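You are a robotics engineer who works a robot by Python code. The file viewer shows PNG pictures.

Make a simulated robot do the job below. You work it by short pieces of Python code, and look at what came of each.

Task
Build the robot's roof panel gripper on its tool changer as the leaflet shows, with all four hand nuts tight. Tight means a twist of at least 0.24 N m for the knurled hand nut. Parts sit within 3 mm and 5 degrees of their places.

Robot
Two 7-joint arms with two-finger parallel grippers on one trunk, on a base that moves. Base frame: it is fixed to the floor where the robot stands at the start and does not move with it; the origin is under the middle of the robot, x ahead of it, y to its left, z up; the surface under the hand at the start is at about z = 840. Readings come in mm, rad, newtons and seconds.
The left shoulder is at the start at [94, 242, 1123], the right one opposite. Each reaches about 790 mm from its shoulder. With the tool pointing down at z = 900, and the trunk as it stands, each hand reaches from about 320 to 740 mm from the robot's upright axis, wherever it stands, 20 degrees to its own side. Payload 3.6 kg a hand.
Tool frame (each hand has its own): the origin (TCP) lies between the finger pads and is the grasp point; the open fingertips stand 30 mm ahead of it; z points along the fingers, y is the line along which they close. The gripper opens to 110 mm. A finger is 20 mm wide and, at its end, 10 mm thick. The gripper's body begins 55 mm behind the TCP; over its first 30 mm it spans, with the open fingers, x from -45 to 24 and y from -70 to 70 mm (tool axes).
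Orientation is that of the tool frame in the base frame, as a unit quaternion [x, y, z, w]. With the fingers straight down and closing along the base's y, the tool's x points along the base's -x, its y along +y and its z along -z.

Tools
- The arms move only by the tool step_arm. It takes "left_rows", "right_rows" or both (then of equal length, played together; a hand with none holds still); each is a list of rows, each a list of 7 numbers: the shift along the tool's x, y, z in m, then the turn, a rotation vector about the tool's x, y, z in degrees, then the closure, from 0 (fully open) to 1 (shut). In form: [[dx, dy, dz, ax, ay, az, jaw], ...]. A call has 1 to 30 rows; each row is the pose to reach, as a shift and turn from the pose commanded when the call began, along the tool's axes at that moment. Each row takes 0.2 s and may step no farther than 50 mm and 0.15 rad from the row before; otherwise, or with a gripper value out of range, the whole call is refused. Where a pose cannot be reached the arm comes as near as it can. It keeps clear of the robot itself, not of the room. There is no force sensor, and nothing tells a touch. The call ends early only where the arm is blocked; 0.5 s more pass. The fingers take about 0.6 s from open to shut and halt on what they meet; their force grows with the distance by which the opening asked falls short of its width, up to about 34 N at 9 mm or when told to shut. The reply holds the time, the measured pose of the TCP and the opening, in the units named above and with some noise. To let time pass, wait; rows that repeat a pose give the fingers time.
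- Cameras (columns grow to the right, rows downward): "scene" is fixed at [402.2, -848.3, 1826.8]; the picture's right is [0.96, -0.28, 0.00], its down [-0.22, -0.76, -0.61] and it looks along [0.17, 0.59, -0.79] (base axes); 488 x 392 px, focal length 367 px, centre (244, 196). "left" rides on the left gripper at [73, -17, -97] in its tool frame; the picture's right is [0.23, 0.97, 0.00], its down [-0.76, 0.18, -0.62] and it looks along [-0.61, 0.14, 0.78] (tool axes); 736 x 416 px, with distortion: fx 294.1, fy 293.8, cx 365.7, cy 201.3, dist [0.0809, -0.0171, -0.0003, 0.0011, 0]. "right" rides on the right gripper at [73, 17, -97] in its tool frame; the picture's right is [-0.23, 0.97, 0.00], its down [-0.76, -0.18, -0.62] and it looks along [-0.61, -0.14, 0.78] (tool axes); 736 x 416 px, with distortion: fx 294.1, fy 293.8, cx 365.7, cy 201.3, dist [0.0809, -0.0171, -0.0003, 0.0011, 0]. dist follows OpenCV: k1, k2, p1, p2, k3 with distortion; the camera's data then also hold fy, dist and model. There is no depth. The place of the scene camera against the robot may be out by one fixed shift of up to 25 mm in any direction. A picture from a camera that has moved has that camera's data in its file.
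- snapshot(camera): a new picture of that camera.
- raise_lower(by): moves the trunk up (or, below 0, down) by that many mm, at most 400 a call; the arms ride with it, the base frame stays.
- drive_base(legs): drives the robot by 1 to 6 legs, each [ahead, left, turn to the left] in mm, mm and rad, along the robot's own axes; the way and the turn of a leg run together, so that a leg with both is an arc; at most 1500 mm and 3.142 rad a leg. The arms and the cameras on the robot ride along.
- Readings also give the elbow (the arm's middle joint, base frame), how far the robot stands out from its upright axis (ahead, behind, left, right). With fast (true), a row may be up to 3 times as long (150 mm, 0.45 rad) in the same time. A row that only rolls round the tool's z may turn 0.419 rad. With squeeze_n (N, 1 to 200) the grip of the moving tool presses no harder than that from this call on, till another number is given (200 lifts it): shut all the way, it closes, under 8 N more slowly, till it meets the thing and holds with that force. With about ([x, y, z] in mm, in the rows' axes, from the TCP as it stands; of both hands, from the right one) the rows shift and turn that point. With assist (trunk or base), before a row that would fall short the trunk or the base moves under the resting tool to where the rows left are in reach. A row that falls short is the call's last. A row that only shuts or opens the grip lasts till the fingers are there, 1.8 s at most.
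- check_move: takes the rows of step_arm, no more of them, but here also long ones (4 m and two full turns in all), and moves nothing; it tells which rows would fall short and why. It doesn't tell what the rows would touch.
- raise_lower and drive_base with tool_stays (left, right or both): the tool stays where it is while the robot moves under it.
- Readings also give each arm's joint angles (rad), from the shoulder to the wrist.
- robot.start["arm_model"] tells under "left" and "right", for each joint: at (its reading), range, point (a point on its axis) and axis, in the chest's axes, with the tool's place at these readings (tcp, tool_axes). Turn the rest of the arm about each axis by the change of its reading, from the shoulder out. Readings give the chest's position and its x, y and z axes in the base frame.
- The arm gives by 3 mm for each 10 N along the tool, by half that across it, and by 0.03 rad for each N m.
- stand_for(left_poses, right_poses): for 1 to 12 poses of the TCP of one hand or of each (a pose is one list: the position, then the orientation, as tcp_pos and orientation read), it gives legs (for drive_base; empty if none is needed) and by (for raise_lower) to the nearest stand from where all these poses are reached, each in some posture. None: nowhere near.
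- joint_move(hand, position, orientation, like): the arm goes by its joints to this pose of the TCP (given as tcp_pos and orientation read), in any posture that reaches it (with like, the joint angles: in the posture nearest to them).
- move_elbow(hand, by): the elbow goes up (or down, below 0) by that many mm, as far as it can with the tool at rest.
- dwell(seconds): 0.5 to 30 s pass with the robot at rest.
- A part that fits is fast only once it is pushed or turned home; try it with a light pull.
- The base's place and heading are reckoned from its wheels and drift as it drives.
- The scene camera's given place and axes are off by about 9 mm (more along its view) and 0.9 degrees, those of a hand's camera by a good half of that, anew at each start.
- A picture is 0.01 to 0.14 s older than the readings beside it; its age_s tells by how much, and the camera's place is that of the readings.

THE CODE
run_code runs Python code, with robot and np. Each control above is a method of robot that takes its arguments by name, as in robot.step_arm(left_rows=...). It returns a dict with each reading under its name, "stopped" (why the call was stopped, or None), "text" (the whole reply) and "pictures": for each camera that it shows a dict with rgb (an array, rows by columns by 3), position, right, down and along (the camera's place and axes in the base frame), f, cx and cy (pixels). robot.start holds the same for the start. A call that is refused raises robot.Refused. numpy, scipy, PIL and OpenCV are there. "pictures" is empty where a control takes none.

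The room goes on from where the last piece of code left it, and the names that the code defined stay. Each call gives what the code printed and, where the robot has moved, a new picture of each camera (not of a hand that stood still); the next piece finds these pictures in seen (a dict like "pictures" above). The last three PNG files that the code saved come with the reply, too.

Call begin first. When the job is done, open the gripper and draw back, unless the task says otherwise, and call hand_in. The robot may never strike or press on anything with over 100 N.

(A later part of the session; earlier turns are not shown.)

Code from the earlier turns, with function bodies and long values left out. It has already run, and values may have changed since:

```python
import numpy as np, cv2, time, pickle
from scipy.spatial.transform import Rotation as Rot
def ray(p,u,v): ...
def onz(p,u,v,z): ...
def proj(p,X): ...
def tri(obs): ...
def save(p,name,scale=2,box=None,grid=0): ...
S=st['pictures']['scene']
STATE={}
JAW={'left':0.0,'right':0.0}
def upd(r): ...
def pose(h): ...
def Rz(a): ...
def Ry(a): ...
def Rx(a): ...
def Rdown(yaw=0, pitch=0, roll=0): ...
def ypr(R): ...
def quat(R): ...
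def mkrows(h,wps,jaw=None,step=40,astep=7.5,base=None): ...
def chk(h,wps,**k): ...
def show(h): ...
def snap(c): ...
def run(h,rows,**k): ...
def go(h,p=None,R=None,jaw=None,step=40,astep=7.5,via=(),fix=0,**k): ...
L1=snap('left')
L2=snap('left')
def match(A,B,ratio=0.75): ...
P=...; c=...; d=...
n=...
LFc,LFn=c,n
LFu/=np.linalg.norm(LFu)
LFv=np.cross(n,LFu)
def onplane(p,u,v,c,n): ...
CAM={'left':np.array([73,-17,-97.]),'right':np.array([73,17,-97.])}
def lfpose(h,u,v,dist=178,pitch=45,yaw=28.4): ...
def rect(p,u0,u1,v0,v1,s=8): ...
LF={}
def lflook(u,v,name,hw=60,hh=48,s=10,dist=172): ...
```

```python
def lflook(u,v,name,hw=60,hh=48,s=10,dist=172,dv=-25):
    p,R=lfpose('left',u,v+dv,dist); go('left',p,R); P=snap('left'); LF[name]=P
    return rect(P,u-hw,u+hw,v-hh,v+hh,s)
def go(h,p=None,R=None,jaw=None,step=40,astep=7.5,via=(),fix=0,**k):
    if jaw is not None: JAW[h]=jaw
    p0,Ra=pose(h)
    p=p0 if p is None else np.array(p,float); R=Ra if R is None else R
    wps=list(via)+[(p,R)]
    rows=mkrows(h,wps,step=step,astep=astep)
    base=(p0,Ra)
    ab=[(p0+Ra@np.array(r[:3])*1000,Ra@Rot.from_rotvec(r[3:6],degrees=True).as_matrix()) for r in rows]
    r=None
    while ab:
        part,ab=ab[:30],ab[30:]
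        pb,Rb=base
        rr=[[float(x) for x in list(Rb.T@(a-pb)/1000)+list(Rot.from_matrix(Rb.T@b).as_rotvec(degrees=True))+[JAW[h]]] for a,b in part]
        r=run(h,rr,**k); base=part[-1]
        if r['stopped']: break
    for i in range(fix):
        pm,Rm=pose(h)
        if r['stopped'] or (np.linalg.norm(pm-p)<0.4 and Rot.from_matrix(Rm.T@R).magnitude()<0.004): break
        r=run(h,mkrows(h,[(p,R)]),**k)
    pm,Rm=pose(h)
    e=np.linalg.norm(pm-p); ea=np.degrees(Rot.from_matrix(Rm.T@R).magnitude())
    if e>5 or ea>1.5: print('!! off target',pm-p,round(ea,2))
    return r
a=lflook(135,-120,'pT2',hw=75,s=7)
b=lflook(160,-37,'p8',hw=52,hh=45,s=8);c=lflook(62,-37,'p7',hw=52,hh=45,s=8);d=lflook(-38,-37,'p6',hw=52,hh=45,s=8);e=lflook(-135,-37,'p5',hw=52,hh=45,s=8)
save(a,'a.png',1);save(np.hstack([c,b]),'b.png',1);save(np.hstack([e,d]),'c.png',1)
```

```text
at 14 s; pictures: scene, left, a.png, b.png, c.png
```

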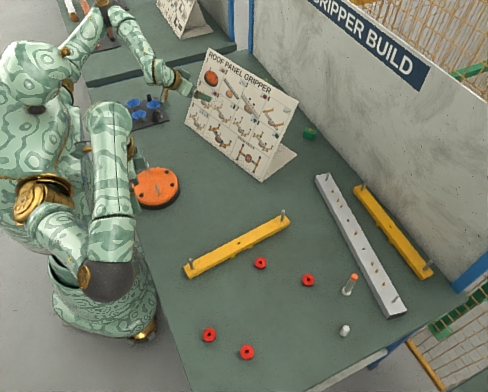

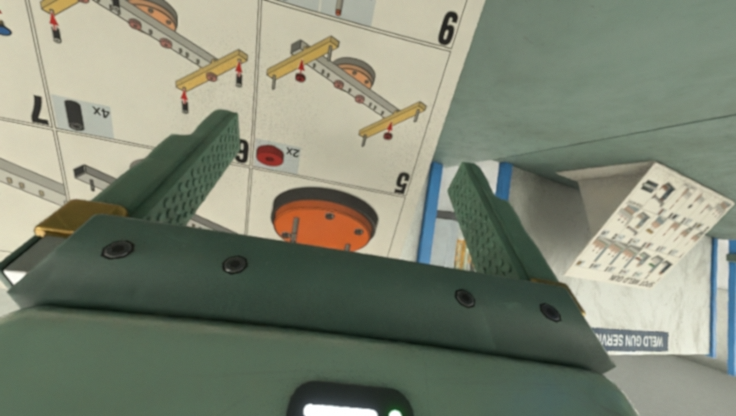

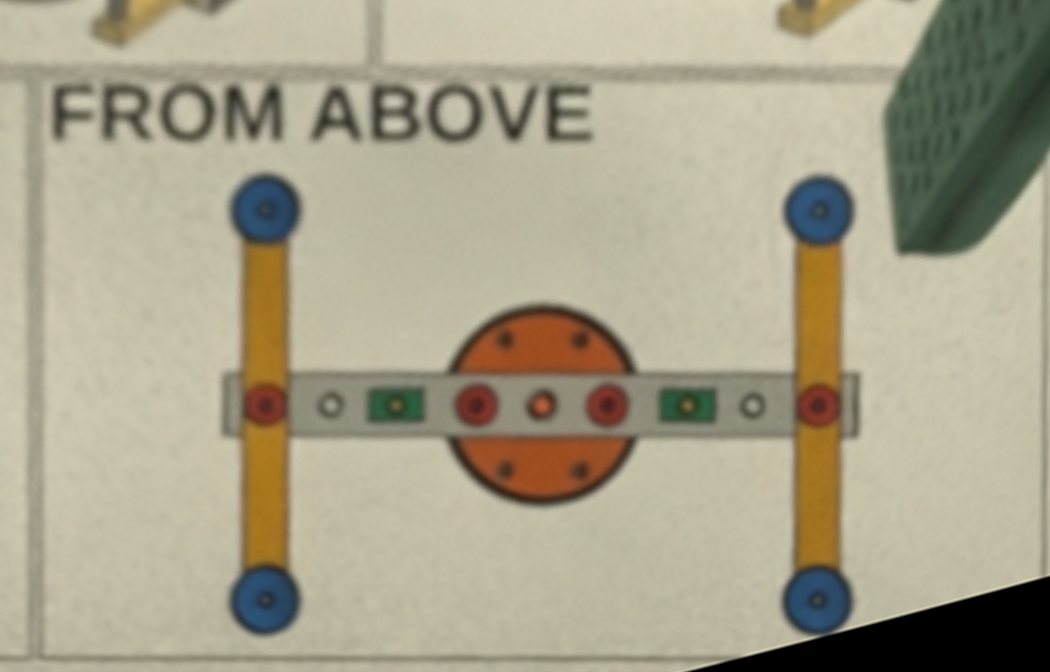

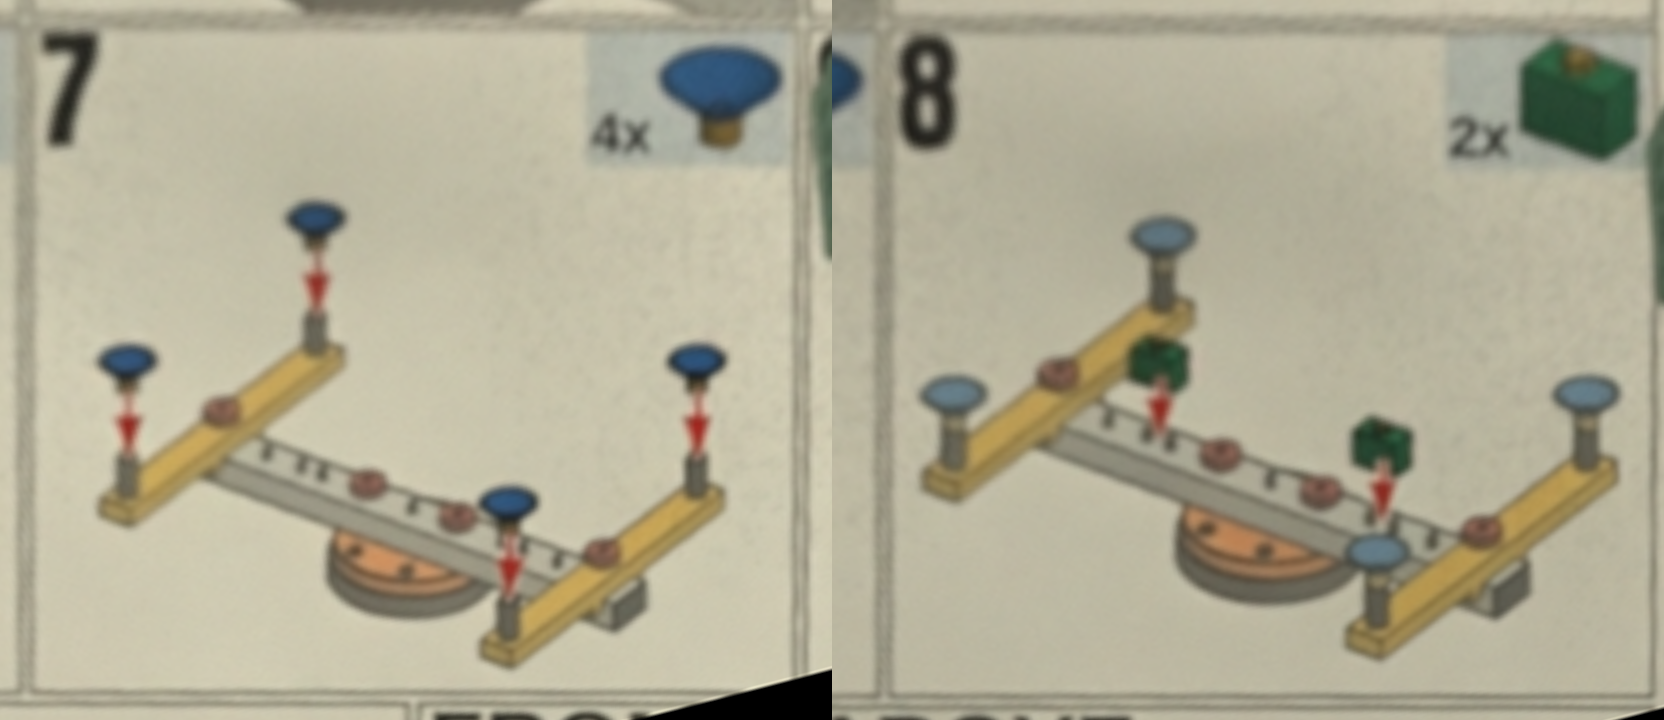

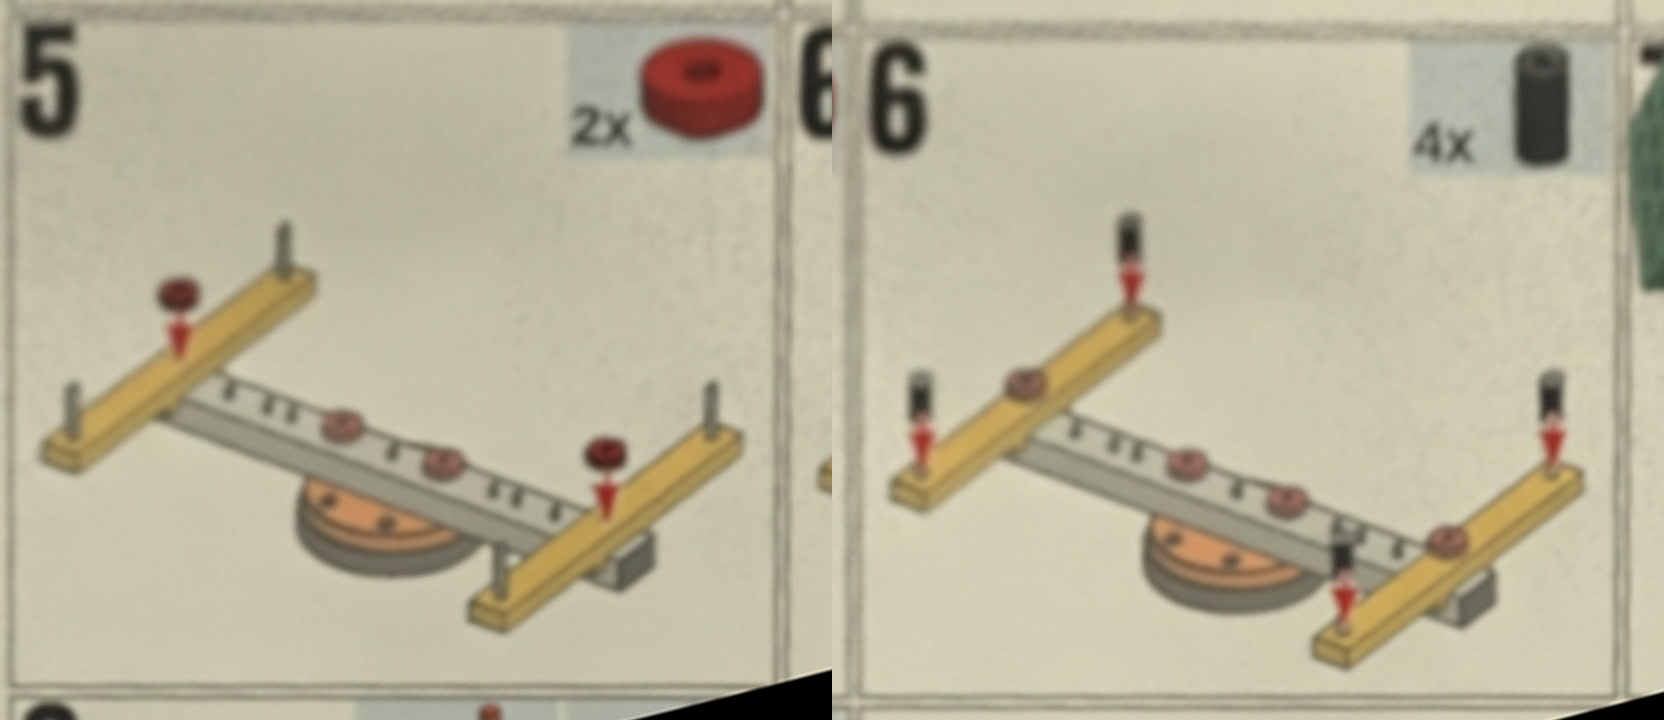

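```python
ims=[lflook(u,48,'p%d'%(i+1),hw=52,hh=45,s=8) for i,u in enumerate([-135,-38,62,160])]
save(np.hstack(ims[:2]),'a.png',1);save(np.hstack(ims[2:]),'b.png',1)
show('left')
```

```text
left pos [ 708.    25.6 1088.8] ypr [28.28 45.44  0.21] w 110.1 q [2.066, -0.154, -1.843, 0.766, 1.744, -1.723, 1.96] elbow [384.6, 167.2, 1211.6]
at 19 s; pictures: scene, left, a.png, b.png
```

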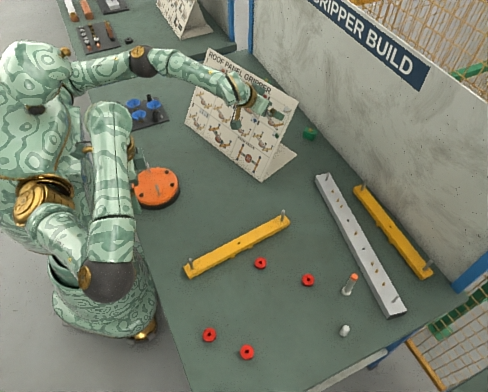

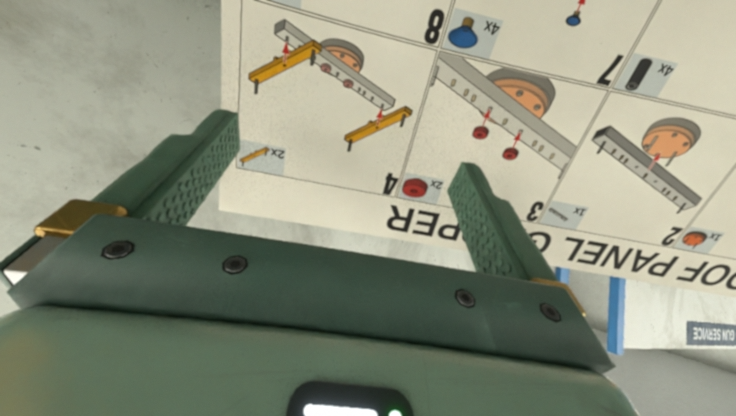

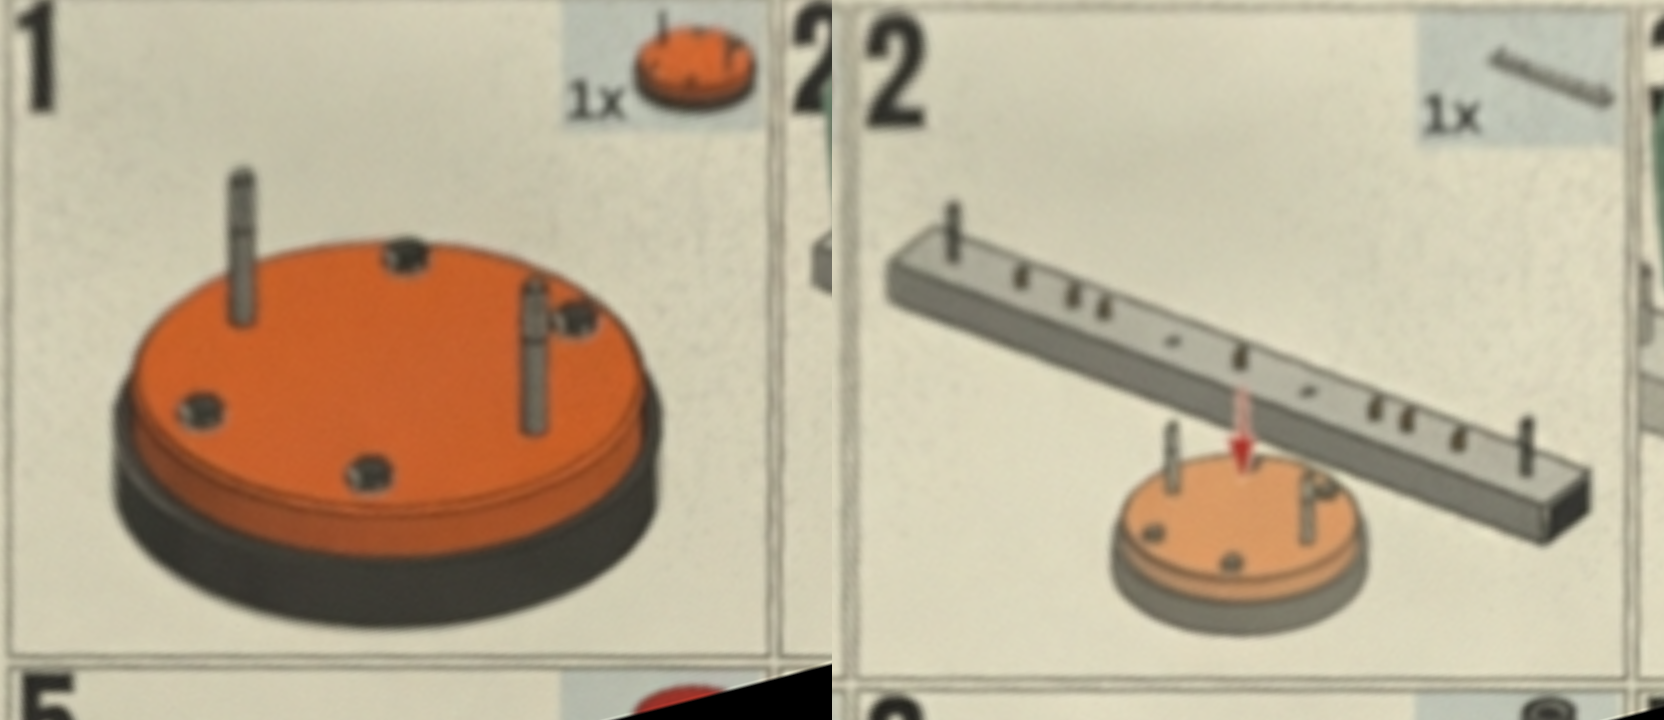

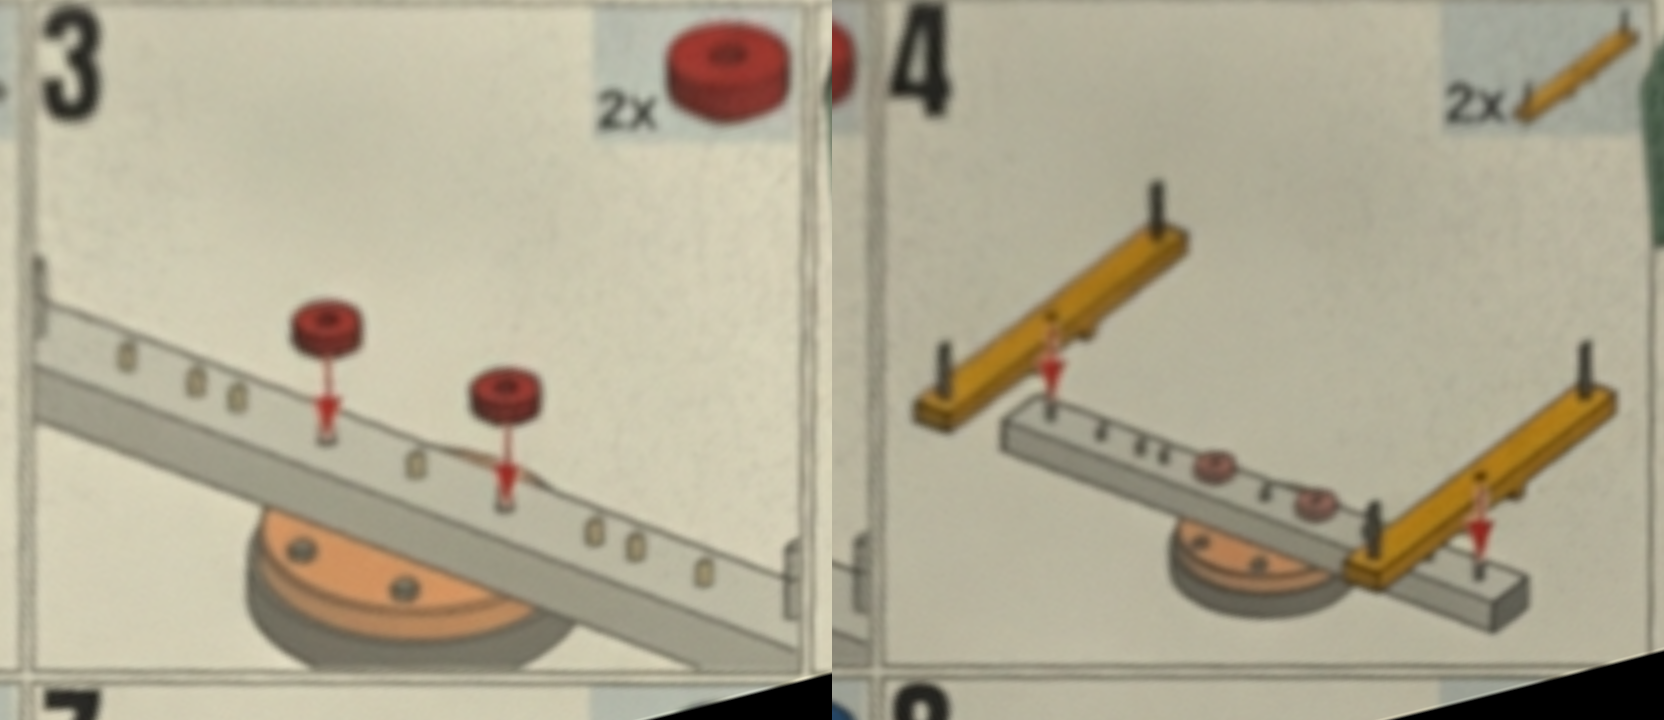

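```python
go('left',[560,20,1150],Rdown(28,40))
go('left',[400,300,1150],Rdown(10,0)); show('left')
A1=snap('left'); save(A1,'a.png',2,grid=50)
go('left',[520,480,1180],Rdown(10,20)); show('left')
A2=snap('left'); save(A2,'b.png',2,grid=50)
```

```text
!! off target [ 7.4 -9.5 -0.6] 0.95
left pos [ 407.4  290.5 1149.4] ypr [10.21  0.92  0.03] w 110.1 q [2.951, 0.929, -2.327, 1.976, 2.862, -1.953, 1.614] elbow [186.4, 476.3, 1308.6]
!! off target [ 1.7  3.8 -3. ] 0.29
left pos [ 521.7  483.8 1177. ] ypr [10.24 19.9   0.07] w 110.1 q [2.555, 1.169, -1.883, 1.447, 2.386, -2.103, 1.138] elbow [201.6, 515.0, 1225.8]
at 24 s; pictures: scene, left, a.png, b.png
```

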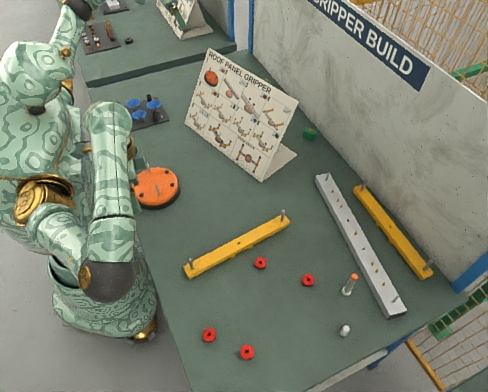

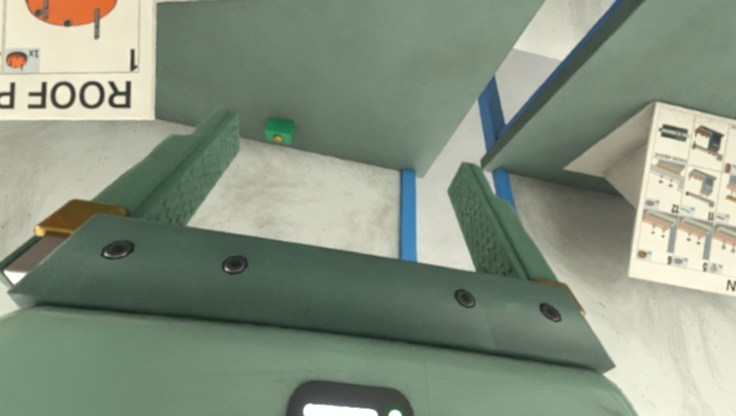

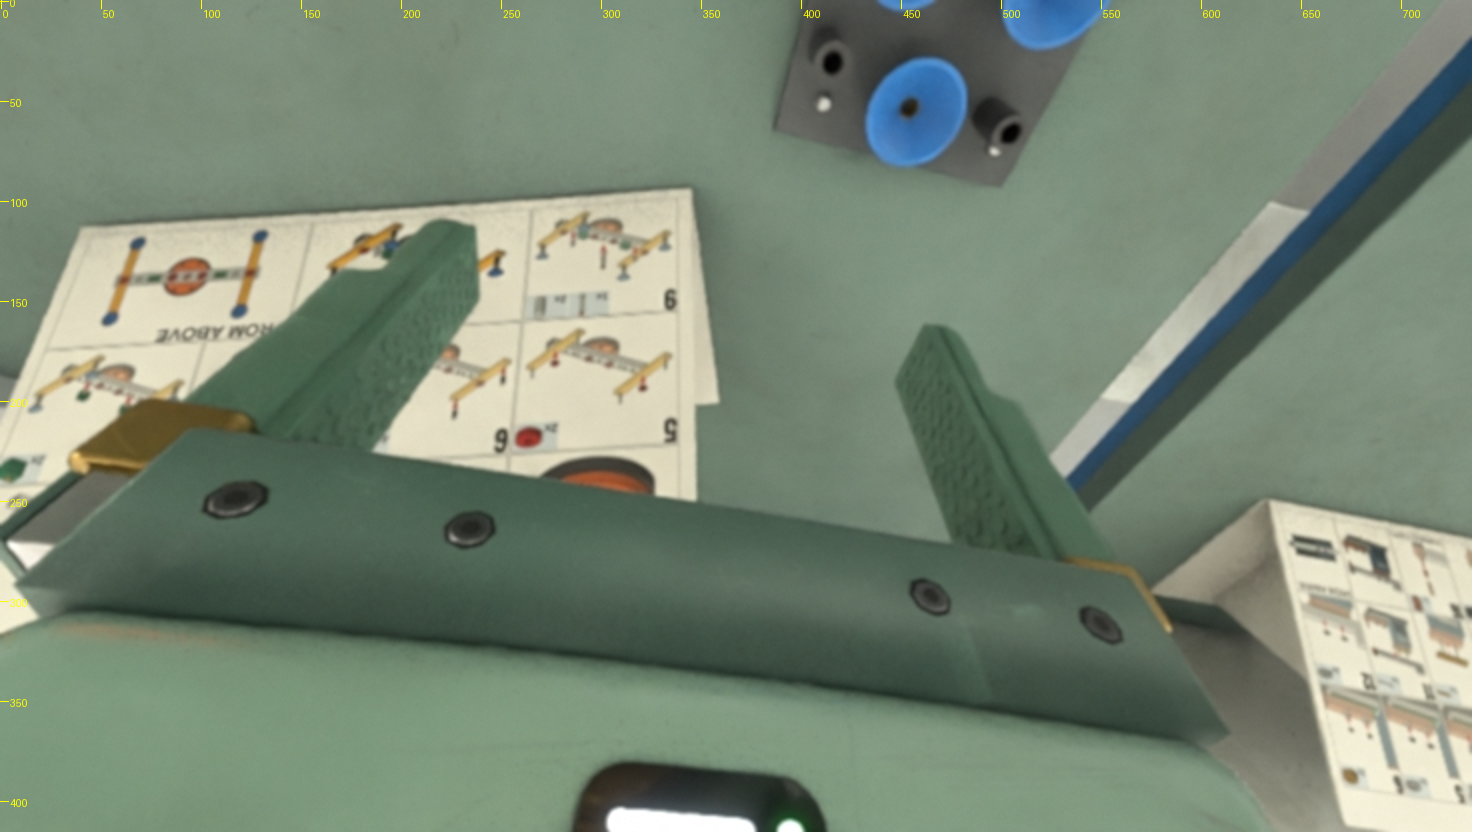

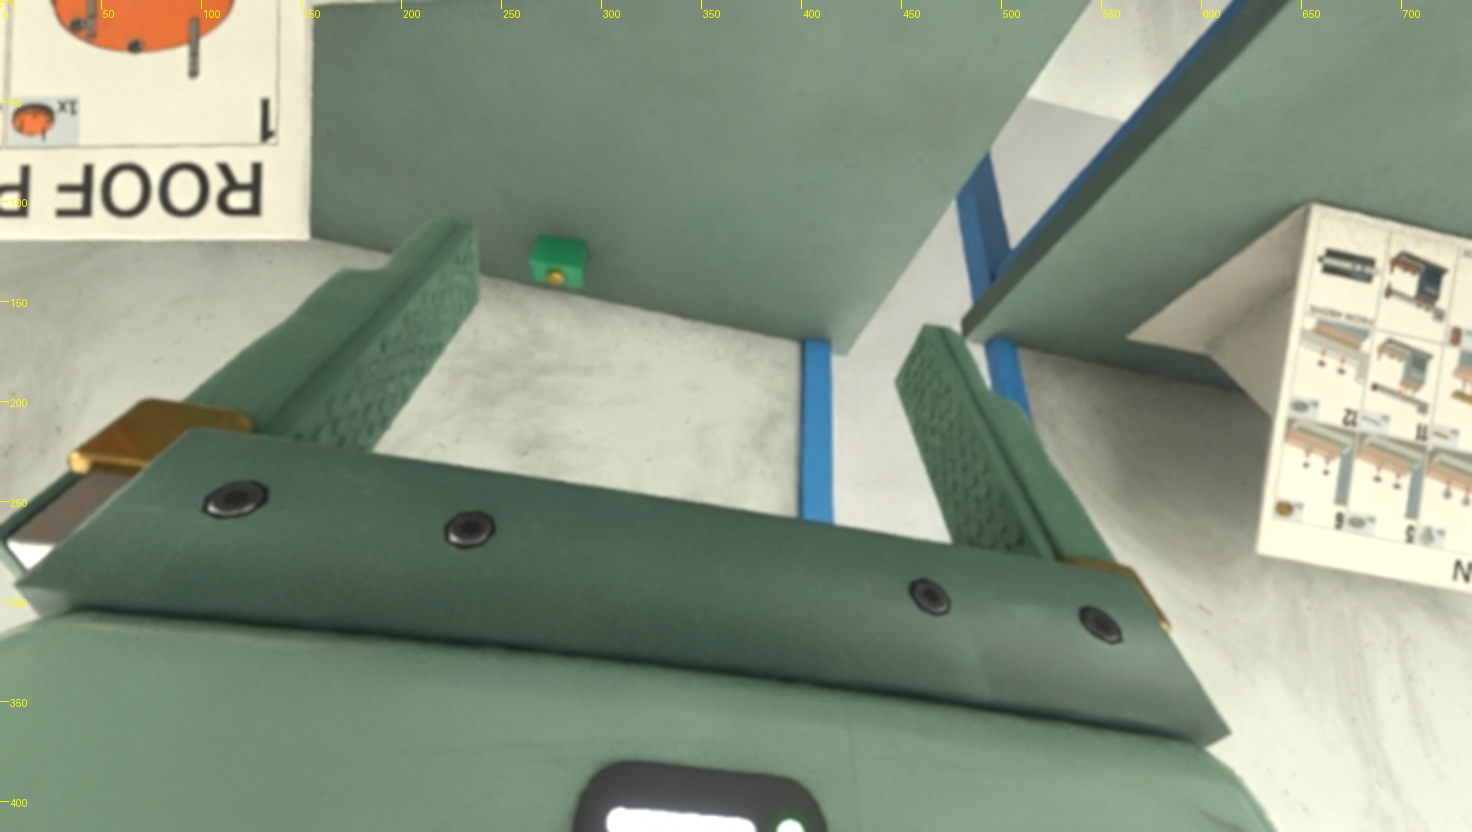

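```python
src4 = r'''
from scipy.optimize import least_squares
AM=robot.start['arm_model']
LIM=np.array(AM['left']['range'])
def rodr(a,t):
    K=np.array([[0,-a[2],a[1]],[a[2],0,-a[0]],[-a[1],a[0],0]]); return np.eye(3)+np.sin(t)*K+(1-np.cos(t))*K@K
_A={h:(np.array(AM[h]['at']),np.array(AM[h]['point']),np.array([np.array(a)/np.linalg.norm(a) for a in AM[h]['axis']]),np.array(AM[h]['tcp']),Rot.from_matrix(np.array(AM[h]['tool_axes']).T).as_matrix()) for h in AM}
def chest():
    return np.array(STATE['chest position'],float),Rot.from_matrix(np.array(STATE['chest axes']).T).as_matrix()
def fk(h,q,ch=None,full=False):
    at,pt,ax,tcp,Rt=_A[h]; c,C=chest() if ch is None else ch
    R=C.copy();t=c.copy();pts=[];axs=[]
    for i in range(7):
        pts.append(R@pt[i]+t);axs.append(R@ax[i])
        Ri=rodr(ax[i],q[i]-at[i]); t=t+R@(pt[i]-Ri@pt[i]); R=R@Ri
    if full: return R@tcp+t,R@Rt,np.array(pts),np.array(axs)
    return R@tcp+t,R@Rt
def ik(h,p,R,q0,ch=None,iters=150,wmid=0.3):
    q=np.array(q0,float); mid=LIM.mean(1); half=(LIM[:,1]-LIM[:,0])/2
    for it in range(iters):
        pp,RR,pts,axs=fk(h,q,ch,True)
        e=np.r_[(p-pp)/300,Rot.from_matrix(R@RR.T).as_rotvec()]
        J=np.vstack([np.cross(axs,pp-pts).T/300,axs.T])
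        Ji=J.T@np.linalg.inv(J@J.T+1e-3*np.eye(6))
        g=-wmid*((q-mid)/half)**5/half if it<iters-20 else 0*q
        dq=Ji@e+(np.eye(7)-Ji@J)@g
        m=abs(dq).max()
        if m>0.3:dq*=0.3/m
        q=np.clip(q+dq,LIM[:,0],LIM[:,1])
        if m<1e-4: break
    pp,RR,pts,axs=fk(h,q,ch,True)
    return q,np.linalg.norm(p-pp)+300*Rot.from_matrix(R@RR.T).magnitude(),pts[3]
def iks(h,p,R,ch=None,n=24,pr=True):
    rng=np.random.default_rng(0);out=[]
    for i in range(n):
        q,e,el=ik(h,np.array(p,float),R,LIM[:,0]+rng.random(7)*(LIM[:,1]-LIM[:,0]),ch)
        if e<1 and not any(np.abs(q-o[0]).max()<0.4 for o in out): out.append((q,np.minimum(q-LIM[:,0],LIM[:,1]-q).min(),el))
    out.sort(key=lambda o:-o[1])
    if pr:
        for o in out: print('  ',o[0].round(2),'margin %.2f'%o[1],'elbow',o[2].round(0))
    return out
def Q(h): return np.array(STATE[h+'_joint angles'])
'''
open('/workdir/h4.py','w').write(src4); exec(src4)
for h in('left','right'):
    p,R=fk(h,Q(h)); print(p-pose(h)[0],np.degrees(Rot.from_matrix(R@pose(h)[1].T).as_rotvec()))
t=time.time()
for h,p,y in [('left',[340,50,960],0),('left',[340,350,930],10),('left',[340,350,930],-60),('right',[340,-50,960],0),('right',[340,-50,960],60),('right',[500,-400,900],0)]:
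    print(h,p,y); iks(h,p,Rdown(y))
print(time.time()-t)
print(onz(A2,279,130,850), onz(A2,422,177,840), onz(A2,545,0,840))
print([onz(A1,*uv,845) for uv in [(386,65),(500,93)]])
```

```text
[-1.266 -0.52   0.498] [-0.02   0.005 -0.145]
[-0.495  0.374  0.821] [-0.009 -0.073 -0.012]
left [340, 50, 960] 0
   [ 2.08  0.38 -1.77  2.24  2.22 -1.59  2.28] margin 0.27 elbow [ 380.  330. 1214.]
   [ 2.08  0.38 -1.77  2.24 -1.87  1.59 -1.8 ] margin 0.27 elbow [ 380.  330. 1213.]
left [340, 350, 930] 10
   [ 0.83  1.51 -0.64  2.4   2.17 -1.96  1.68] margin 0.11 elbow [ 132.  552. 1112.]
   [-0.02  1.89  0.04  2.4   2.06 -1.44  1.45] margin 0.11 elbow [ 142.  537. 1219.]
   [ 1.62  1.53 -1.44  2.4  -2.2   1.89 -2.7 ] margin 0.11 elbow [ 133.  552. 1125.]
   [ 1.19  1.53 -1.01  2.4  -2.22  1.92 -2.71] margin 0.11 elbow [ 132.  552. 1120.]
   [-0.02  2.02 -0.02  2.4  -1.8   1.26 -2.47] margin 0.11 elbow [ 150.  522. 1254.]
   [ 2.62 -0.3   2.48  2.4  -1.7  -0.77 -1.18] margin 0.09 elbow [ 309.  166. 1341.]
left [340, 350, 930] -60
   [ 0.78  1.5  -0.58  2.4   2.17 -1.97  0.47] margin 0.11 elbow [ 132.  551. 1110.]
   [-0.05  1.8   0.12  2.4   2.08 -1.56  0.28] margin 0.11 elbow [ 138.  544. 1193.]
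   [ 1.53  1.53 -1.35  2.4  -2.21  1.89  2.36] margin 0.11 elbow [ 133.  552. 1124.]
   [ 0.8   1.5  -0.6   2.4  -2.26  1.96  2.32] margin 0.11 elbow [ 132.  551. 1111.]
   [-0.09  1.74  0.18  2.4  -2.03  1.64  2.47] margin 0.11 elbow [ 136.  548. 1176.]
   [ 2.64 -0.28  2.49  2.4  -1.73 -0.74 -2.39] margin 0.07 elbow [ 306.  171. 1345.]
right [340, -50, 960] 0
   [ 2.08  0.37 -1.77  2.24 -1.87  1.59 -1.8 ] margin 0.27 elbow [ 380. -330. 1213.]
   [ 2.08  0.37 -1.77  2.24  2.22 -1.58  2.28] margin 0.27 elbow [ 380. -330. 1214.]
right [340, -50, 960] 60
   [ 1.96  0.39 -1.66  2.24  2.23 -1.74  1.32] margin 0.27 elbow [ 386. -334. 1182.]
   [ 2.16  0.36 -1.84  2.24 -1.79  1.49 -2.82] margin 0.18 elbow [ 374. -325. 1234.]
   [ 2.89 -0.16 -2.47  2.24 -0.5   0.56  2.94] margin 0.06 elbow [ 246. -176. 1393.]
   [ 1.81  0.39 -1.52  2.24 -2.14  1.95 -2.98] margin 0.02 elbow [ 391. -335. 1140.]
right [500, -400, 900] 0
   [ 1.43  1.16 -1.24  1.7   2.07 -1.95  1.15] margin 0.79 elbow [ 235. -517. 1086.]
   [-0.75  2.15  0.57  1.7   2.23 -1.28  0.83] margin 0.40 elbow [ 256. -494. 1215.]
   [ 2.16 -0.29  2.2   1.7  -1.58 -1.22 -0.86] margin 0.11 elbow [ 381. -174. 1227.]
   [ 1.34 -0.37  1.12  1.7   1.04  2.4   1.05] margin 0.03 elbow [ 369. -154. 1013.]
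   [ 1.32  1.14 -1.1   1.7  -2.42  2.02  2.98] margin 0.03 elbow [ 235. -515. 1073.]
22.985342025756836
[865.416 424.456 850.   ] [875.004 738.377 840.   ] [522.899 681.468 840.   ]
[array([425.329, 327.021, 845.   ]), array([398.472, 481.521, 845.   ])]
at 24 s; pictures: none, as the robot has not moved
```

```python
def jm(h,p,R,like=None):
    k={} if like is None else dict(like=[float(x) for x in like])
    r=upd(robot.joint_move(hand=h,position=[float(x) for x in p],orientation=quat(R),**k)); return r
go('left',[400,420,1060],Rdown(10,-25)); show('left')
A3=snap('left'); save(A3,'a.png',2,grid=50)
o=iks('right',[480,-420,1130],Rdown(0,-10),n=12)
```

```text
!! off target [37.5 21.2 43. ] 15.93
left pos [ 437.5  441.2 1103. ] ypr [ 9.93 -9.07  0.33] w 110.1 q [2.883, 1.075, -2.555, 1.62, 2.861, -2.197, 1.267] elbow [184.5, 510.6, 1265.1]
   [-0.37  2.27  0.62  1.41 -1.72  2.19  2.63] margin 0.29 elbow [ 228. -468. 1296.]
   [ 2.32 -0.29  1.76  1.41 -1.51 -2.13 -0.37] margin 0.11 elbow [ 357. -179. 1284.]
at 26 s; pictures: scene, left, a.png
```

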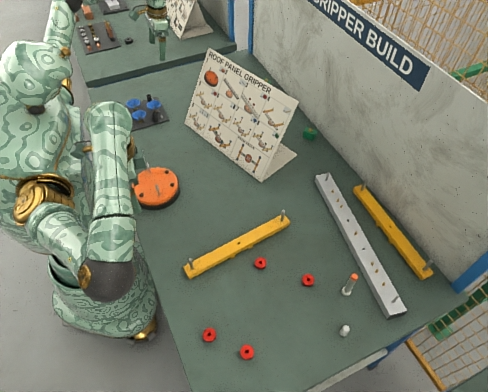

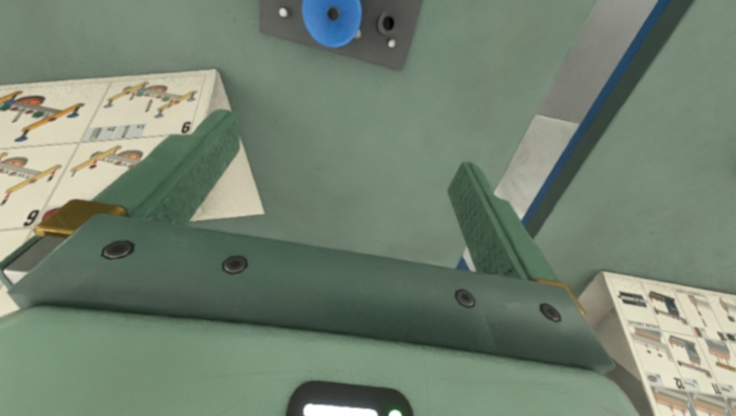

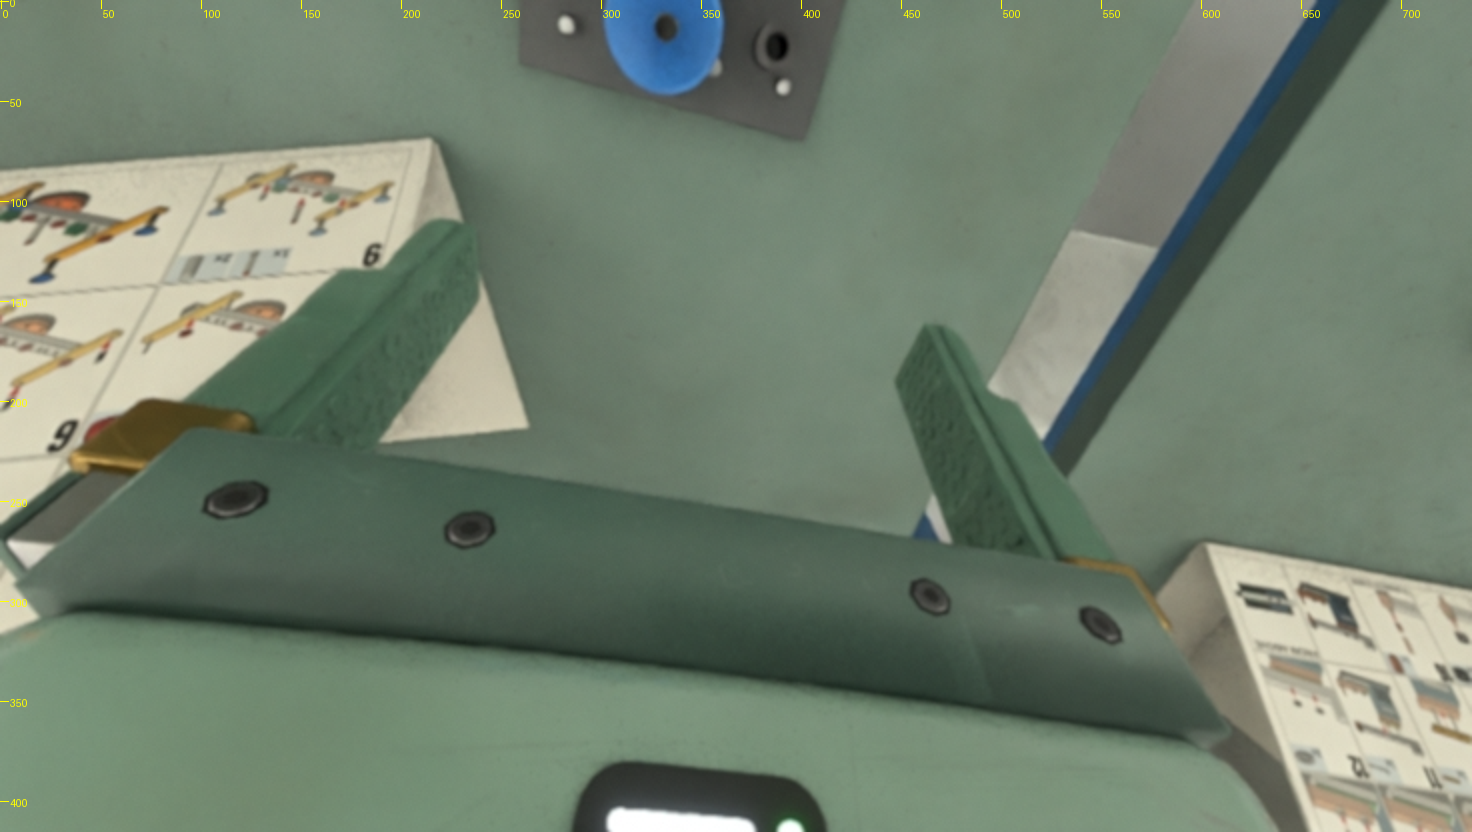

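```python
r=upd(robot.raise_lower(by=150)); print(r['text'])
for h,p,y in [('left',[340,50,960],0),('left',[300,400,930],10),('right',[340,-50,960],0),('right',[500,-400,900],0)]:
    print(h,p,y); iks(h,p,Rdown(y),n=12)
```

```text
t: 28.4
left_tcp_pos: [439.4, 439.8, 1250.4]
left_orientation: [-0.086, 0.993, -0.004, -0.08]
left_gripper_width: 110.1
left_joint angles: [2.539, 0.981, -2.403, 1.428, 2.847, -2.182, 1.199]
left_elbow: [184.4, 490.1, 1417.4]
right_tcp_pos: [297.1, -241.0, 1306.4]
right_orientation: [0.0, 1.0, 0.0, -0.004]
right_gripper_width: 109.8
right_joint angles: [2.224, 1.021, -1.415, 2.182, -1.855, 2.438, -2.782]
right_elbow: [201.2, -492.7, 1387.2]
trunk travel left (down, up): [-397.0, 366.0]
robot x, y, heading: [-3.4, 3.1, -0.001]
stands out: [529.0, 270.0, 563.0, 557.0]
chest position: [29.0, -0.4, 1283.3]
chest axes: [[0.9971, 0.0, -0.0757], [0.0, 1.0, 0.0], [0.0757, 0.0, 0.9971]]
left [340, 50, 960] 0
   [ 1.63  0.32 -2.01  2.   -2.18  1.39 -1.81] margin 0.51 elbow [ 352.  315. 1265.]
   [ 0.75  0.3  -1.08  2.    2.86  2.63 -2.91] margin 0.00 elbow [ 251.  308. 1053.]
left [300, 400, 930] 10
   [ 0.68  1.49 -1.16  2.14  1.58 -1.36  1.28] margin 0.37 elbow [  87.  550. 1246.]
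   [ 1.04  1.5  -1.53  2.14 -2.32  1.33 -2.61] margin 0.37 elbow [  92.  550. 1253.]
   [-0.79  2.07 -0.    2.14 -2.02  0.74 -2.22] margin 0.37 elbow [ 180.  516. 1357.]
   [ 0.57  1.49 -1.05  2.14 -2.34  1.38 -2.64] margin 0.36 elbow [  86.  550. 1244.]
   [-0.8   1.95  0.08  2.14  1.52 -0.88  1.29] margin 0.36 elbow [ 157.  530. 1335.]
   [ 1.85 -0.18  2.39  2.14 -1.03 -0.94 -1.56] margin 0.17 elbow [ 356.  204. 1325.]
right [340, -50, 960] 0
   [ 1.63  0.32 -2.01  2.   -2.17  1.39 -1.81] margin 0.51 elbow [ 353. -315. 1265.]
   [ 0.76  0.29 -1.08  2.    2.86  2.62 -2.91] margin 0.00 elbow [ 251. -308. 1053.]
right [500, -400, 900] 0
   [ 1.48 -0.26  1.96  1.28 -1.16 -1.31 -0.7 ] margin 0.14 elbow [ 351. -188. 1219.]
   [ 0.96  0.88 -1.08  1.28 -2.45  1.66  2.97] margin 0.03 elbow [ 226. -466. 1154.]
at 28 s; pictures: scene, right, left
```

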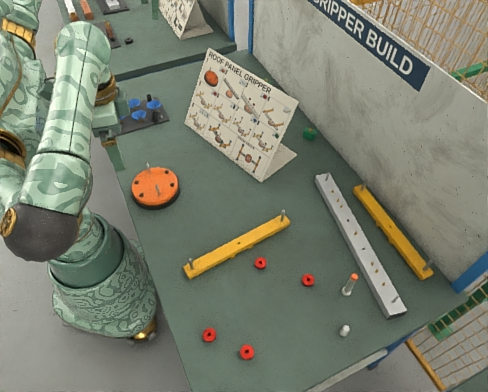

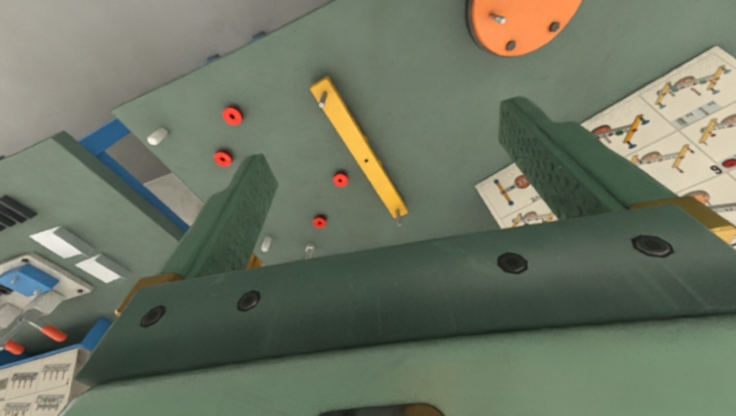

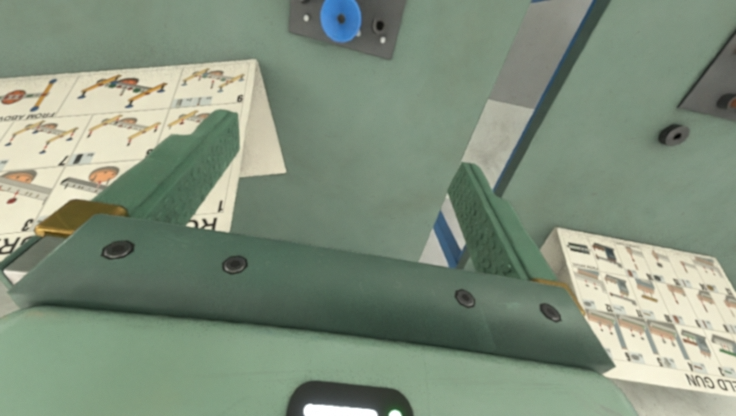

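```python
B0=seen['right']; print(onz(B0,157,136,855), onz(B0,112,108,840), onz(B0,335,0,840))
for i in range(5):
    r=upd(robot.dwell(seconds=0.5)); P=snap('right'); print(r['t'],r['right_tcp_pos'],r['right_orientation'],r['right_joint angles'],P['position'],[float(x) for x in P['along']],P['age_s'])
for i in range(4):
    P=snap('right'); print(P['position'],[float(x) for x in P['along']],P['age_s'],P['rgb'][50:53,400].ravel())
```

```text
[ 393.953 -683.911  855.   ] [ 332.23  -738.171  840.   ] [ 258.618 -281.708  840.   ]
28.9 [296.2, -241.3, 1307.9] [0.0, 1.0, -0.001, -0.003] [2.225, 1.019, -1.414, 2.182, -1.855, 2.44, -2.782] [ 223.6 -222.6 1403.8] [0.6038, -0.1435, -0.784] 0.044
29.4 [296.0, -241.3, 1308.1] [0.0, 1.0, -0.001, -0.003] [2.225, 1.019, -1.414, 2.182, -1.855, 2.44, -2.782] [ 223.4 -222.6 1403.9] [0.6039, -0.1435, -0.7839] 0.023
29.9 [295.9, -241.3, 1308.1] [0.0, 1.0, -0.001, -0.003] [2.225, 1.019, -1.414, 2.182, -1.855, 2.44, -2.782] [ 223.3 -222.6 1404. ] [0.604, -0.1436, -0.7839] 0.035
30.5 [295.9, -241.3, 1308.2] [0.0, 1.0, -0.001, -0.003] [2.225, 1.019, -1.414, 2.182, -1.855, 2.44, -2.782] [ 223.3 -222.6 1404. ] [0.604, -0.1436, -0.7839] 0.015
31.0 [295.9, -241.3, 1308.2] [0.0, 1.0, -0.001, -0.003] [2.225, 1.019, -1.414, 2.182, -1.855, 2.44, -2.782] [ 223.3 -222.6 1404.1] [0.604, -0.1436, -0.7839] 0.027
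[ 223.3 -222.6 1404.1] [0.604, -0.1436, -0.7839] 0.027 [114 127 109 113 125 108 112 125 108]
[ 223.3 -222.6 1404.1] [0.604, -0.1436, -0.7839] 0.027 [113 126 108 113 126 108 112 125 107]
[ 223.3 -222.6 1404.1] [0.604, -0.1436, -0.7839] 0.027 [109 121 103 108 120 103 108 120 103]
[ 223.3 -222.6 1404.1] [0.604, -0.1436, -0.7839] 0.027 [108 119 103 107 119 102 106 119 102]
at 31 s; pictures: scene
```

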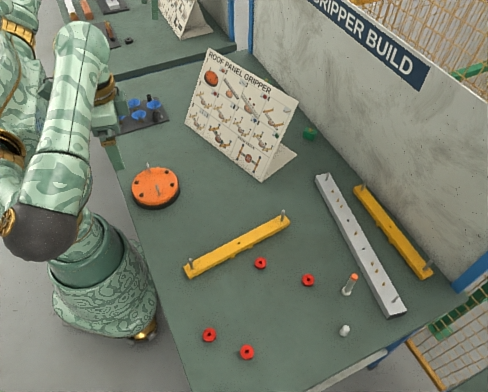

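```python
def reach(h,wps):
    r=robot.check_move(**{h+'_rows':mkrows(h,wps,step=60,astep=12)[:30]}); return r['text'].startswith('every row'), r['text']
def lookpose(h,T,R,dist,uv=(366,90)):
    s=-1 if h=='left' else 1
    rt=np.array([-0.2264*s,0.974,0]);dn=np.array([-0.7626,-0.1776*s,-0.622]);al=np.array([-0.6059,-0.1405*s,0.783])
    d=al+rt*(uv[0]-365.7)/294.1+dn*(uv[1]-201.3)/293.8; d/=np.linalg.norm(d)
    return np.array(T,float)-R@(CAM[h]+d*dist)
def still(h,t=0.6):
    upd(robot.dwell(seconds=t)); P=snap(h); P['tcp']=pose(h); P['h']=h; P['q']=Q(h); P['w']=STATE[h+'_gripper_width']; return P
def handpts(h,p,R):
    s=-1 if h=='left' else 1
    pts=[[x,y,30] for x in(-10,10) for y in(-65,65)]+[[x,y,z] for x in(-50,30) for y in(-80,80) for z in(-55,-190)]+[[x,s*17+y,z] for x in (60,100) for y in(-30,30) for z in(-75,-125)]
    return p+np.array(pts,float)@R.T
CAL={'left':[],'right':[]}
def calrun(h,lst):
    for (yaw,pit,rol,tw,u,v,dist) in lst:
        R=Rdown(yaw,pit,rol)@Rz(tw); T=LFc+LFu*u+LFv*v; p=lookpose(h,T,R,dist)
        hp=handpts(h,p,R); cl=((hp-LFc)@LFn).min(); cz=hp[:,2].min()
        if cl<60 or cz<950: print('skip clear',yaw,pit,rol,tw,cl,cz); continue
        ok,t=reach(h,[(p,R)])
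        if not ok: print('skip',yaw,pit,rol,tw,p,t[:130]); continue
        go(h,p,R); CAL[h].append(still(h)); print('ok',yaw,pit,rol,tw,p,Q(h))
calrun('right',[(35,35,0,0,60,-40,330),(50,45,0,0,60,-40,280),(55,50,0,30,80,-40,260),(50,40,0,65,80,-40,280),(25,25,0,50,80,-60,280),(10,30,0,0,80,-60,280),(5,50,0,-10,60,-30,260),(20,55,0,-45,80,-30,260),(40,40,0,-70,80,-40,270),(60,25,0,-30,100,-70,270),(40,10,0,0,100,-100,280),(30,40,0,0,100,-70,220)])
```

```text
ok 35 35 0 0 [ 540.911   16.192 1126.196] [ 1.642  0.339 -1.56   1.651 -2.372  1.326 -2.716]
ok 50 45 0 0 [ 579.593   -1.094 1075.327] [ 1.55   0.44  -1.66   1.55  -2.14   0.801 -2.962]
ok 55 50 0 30 [ 602.772  -17.351 1056.755] [ 1.398  0.463 -1.511  1.419 -1.97   0.709 -2.794]
ok 50 40 0 65 [ 593.307   -1.199 1090.828] [ 1.491  0.38  -1.482  1.431 -2.142  1.042 -2.063]
ok 25 25 0 50 [ 590.436   48.507 1096.918] [ 1.672  0.047 -1.646  1.147 -2.196  1.395 -1.95 ]
ok 10 30 0 0 [ 570.844   58.268 1087.163] [ 1.756  0.014 -1.831  1.295 -2.274  1.339 -2.274]
ok 5 50 0 -10 [ 549.613   87.025 1064.7  ] [ 1.81  -0.112 -2.059  1.466 -2.693  1.356 -1.85 ]
ok 20 55 0 -45 [ 559.852   34.649 1054.745] [ 2.054 -0.101 -2.492  1.679 -2.864  0.852 -1.845]
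skip 40 40 0 -70 [ 595.311    4.724 1082.843] right hand would fall short: row 4 (row 4: joint 3, 7 at its end (1 is at the shoulder); short by 8.0 mm and 0.087 rad; another po
skip 60 25 0 -30 [ 633.597  -12.562 1078.93 ] right hand would fall short: row 3, 4 (row 3: joint 3, 7 at its end (1 is at the shoulder); short by 21.0 mm and 0.175 rad; anothe
skip 40 10 0 0 [ 623.545   21.517 1076.168] right hand would fall short: row 4, 5 (row 4: joint 7 at its end (1 is at the shoulder); short by 13.0 mm and 0.157 rad; another p
ok 30 40 0 0 [ 611.905   17.551 1027.805] [ 1.81   0.101 -2.22   1.323 -2.107  0.588 -2.187]
at 51 s; pictures: scene, right
```

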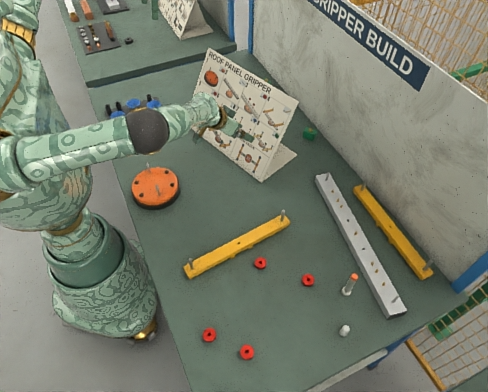

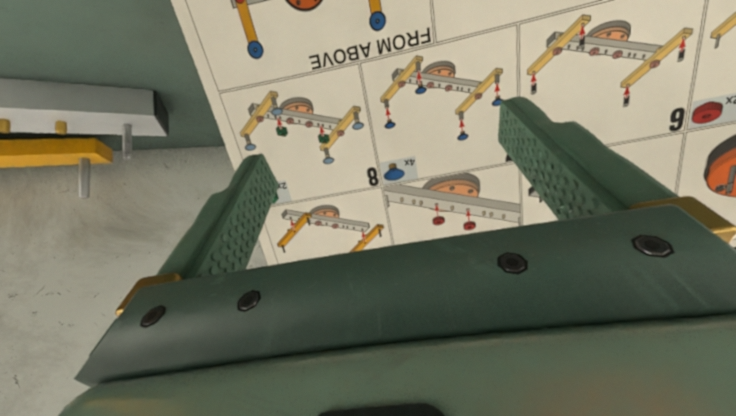

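```python
calrun('right',[(30,45,0,60,60,-40,240),(30,45,0,110,60,-20,260),(30,50,0,160,60,-20,260),(15,45,0,200,60,-20,260),(30,50,0,130,60,-20,300),(30,50,0,60,60,-20,300),(20,30,0,0,60,-20,330)])
go('right',[420,-300,1130],Rdown(0,0)); show('right')
go('left',[430,330,1200],Rdown(10,20)); show('left')
calrun('left',[(10,35,0,0,-40,-20,320),(0,50,0,0,-60,-20,260),(0,45,0,-50,-60,-40,260),(10,45,0,-110,-40,-40,260),(25,50,0,-160,-40,-20,260),(35,50,0,-110,-40,-20,280),(50,50,0,-50,-40,-20,280),(50,40,0,0,-40,-40,280),(30,25,0,0,-40,-80,260),(25,45,0,40,-40,-40,260),(10,45,0,65,-40,-40,260),(25,45,0,0,-40,-40,220)])
```

```text
ok 30 45 0 60 [ 583.284   46.915 1055.655] [ 1.672  0.182 -1.901  1.461 -2.499  0.904 -1.161]
ok 30 45 0 110 [ 578.799   50.514 1087.567] [ 1.553  0.236 -1.639  1.522 -2.604  1.126 -0.52 ]
ok 30 50 0 160 [ 573.592   44.267 1079.626] [ 1.347  0.276 -1.443  1.602 -2.861  1.213  0.269]
ok 15 45 0 200 [ 571.837   71.126 1088.805] [ 1.55   0.082 -1.648  1.456 -2.817  1.408  1.257]
ok 30 50 0 130 [ 548.525   40.502 1110.789] [ 1.965  0.22  -2.08   1.749 -2.581  0.869  0.44 ]
ok 30 50 0 60 [ 535.863   39.345 1097.032] [ 2.053  0.119 -2.267  1.775 -2.656  0.763 -0.487]
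ok 20 30 0 0 [ 547.529   60.326 1155.436] [ 2.204 -0.054 -2.213  1.426 -1.587  0.904 -2.309]
right pos [ 417.5 -302.3 1129.1] ypr [-0.    0.23  0.11] w 109.8 q [2.297, 1.005, -2.26, 1.99, -1.78, 1.587, -2.775] elbow [204.7, -493.3, 1378.6]
left pos [ 431.8  329.2 1201. ] ypr [10.16 19.76 -0.14] w 110.1 q [2.426, 1.175, -2.138, 2.126, 2.1, -1.676, 1.578] elbow [159.2, 521.0, 1369.4]
ok 10 35 0 0 [ 490.116  158.95  1137.394] [ 2.133  0.599 -2.091  2.094  1.588 -1.457  2.173]
ok 0 50 0 0 [ 496.674  204.431 1073.423] [ 1.911  0.822 -2.187  2.239  0.867 -1.372  2.206]
ok 0 45 0 -50 [ 497.929  196.888 1067.712] [ 1.794  0.845 -1.986  2.197  1.042 -1.424  2.922]
ok 10 45 0 -110 [ 512.552  161.463 1070.64 ] [ 0.478 -0.093 -0.298  2.082  0.456 -2.197  3.012]
skip 25 50 0 -160 [ 522.156  139.866 1079.672] left hand would fall short: row 2, 3, 4, 5, 6 (row 2: the arm would meet the robot's body; short by 5.0 mm and 0.209 rad; another 
skip 35 50 0 -110 [ 525.563  108.427 1093.106] left hand would fall short: row 1, 2, 3 (row 1: the arm would meet the robot's body; short by 6.0 mm and 0.052 rad; another postur
!! off target [-3.778  2.552 -2.579] 0.25
ok 50 50 0 -50 [ 545.778   80.148 1085.279] [ 0.764 -0.328 -0.534  1.457  0.178 -2.538  2.948]
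ok 50 40 0 0 [ 542.08    92.071 1086.055] [ 0.813 -0.323 -0.447  1.475  0.476 -2.728  2.201]
ok 30 25 0 0 [ 539.563  138.809 1062.847] [ 0.747 -0.216 -0.246  1.677  0.846 -2.784  1.841]
ok 25 45 0 40 [ 515.521  138.514 1066.321] [ 0.756  0.199 -0.747  1.946  0.937 -2.597  1.4  ]
ok 10 45 0 65 [ 507.918  167.373 1067.103] [ 0.857  0.541 -0.887  2.11   1.047 -2.203  0.752]
ok 25 45 0 0 [ 547.384  153.313 1047.566] [ 0.696  0.138 -0.623  1.831  0.63  -2.306  1.758]
at 98 s; pictures: scene, right, left
```

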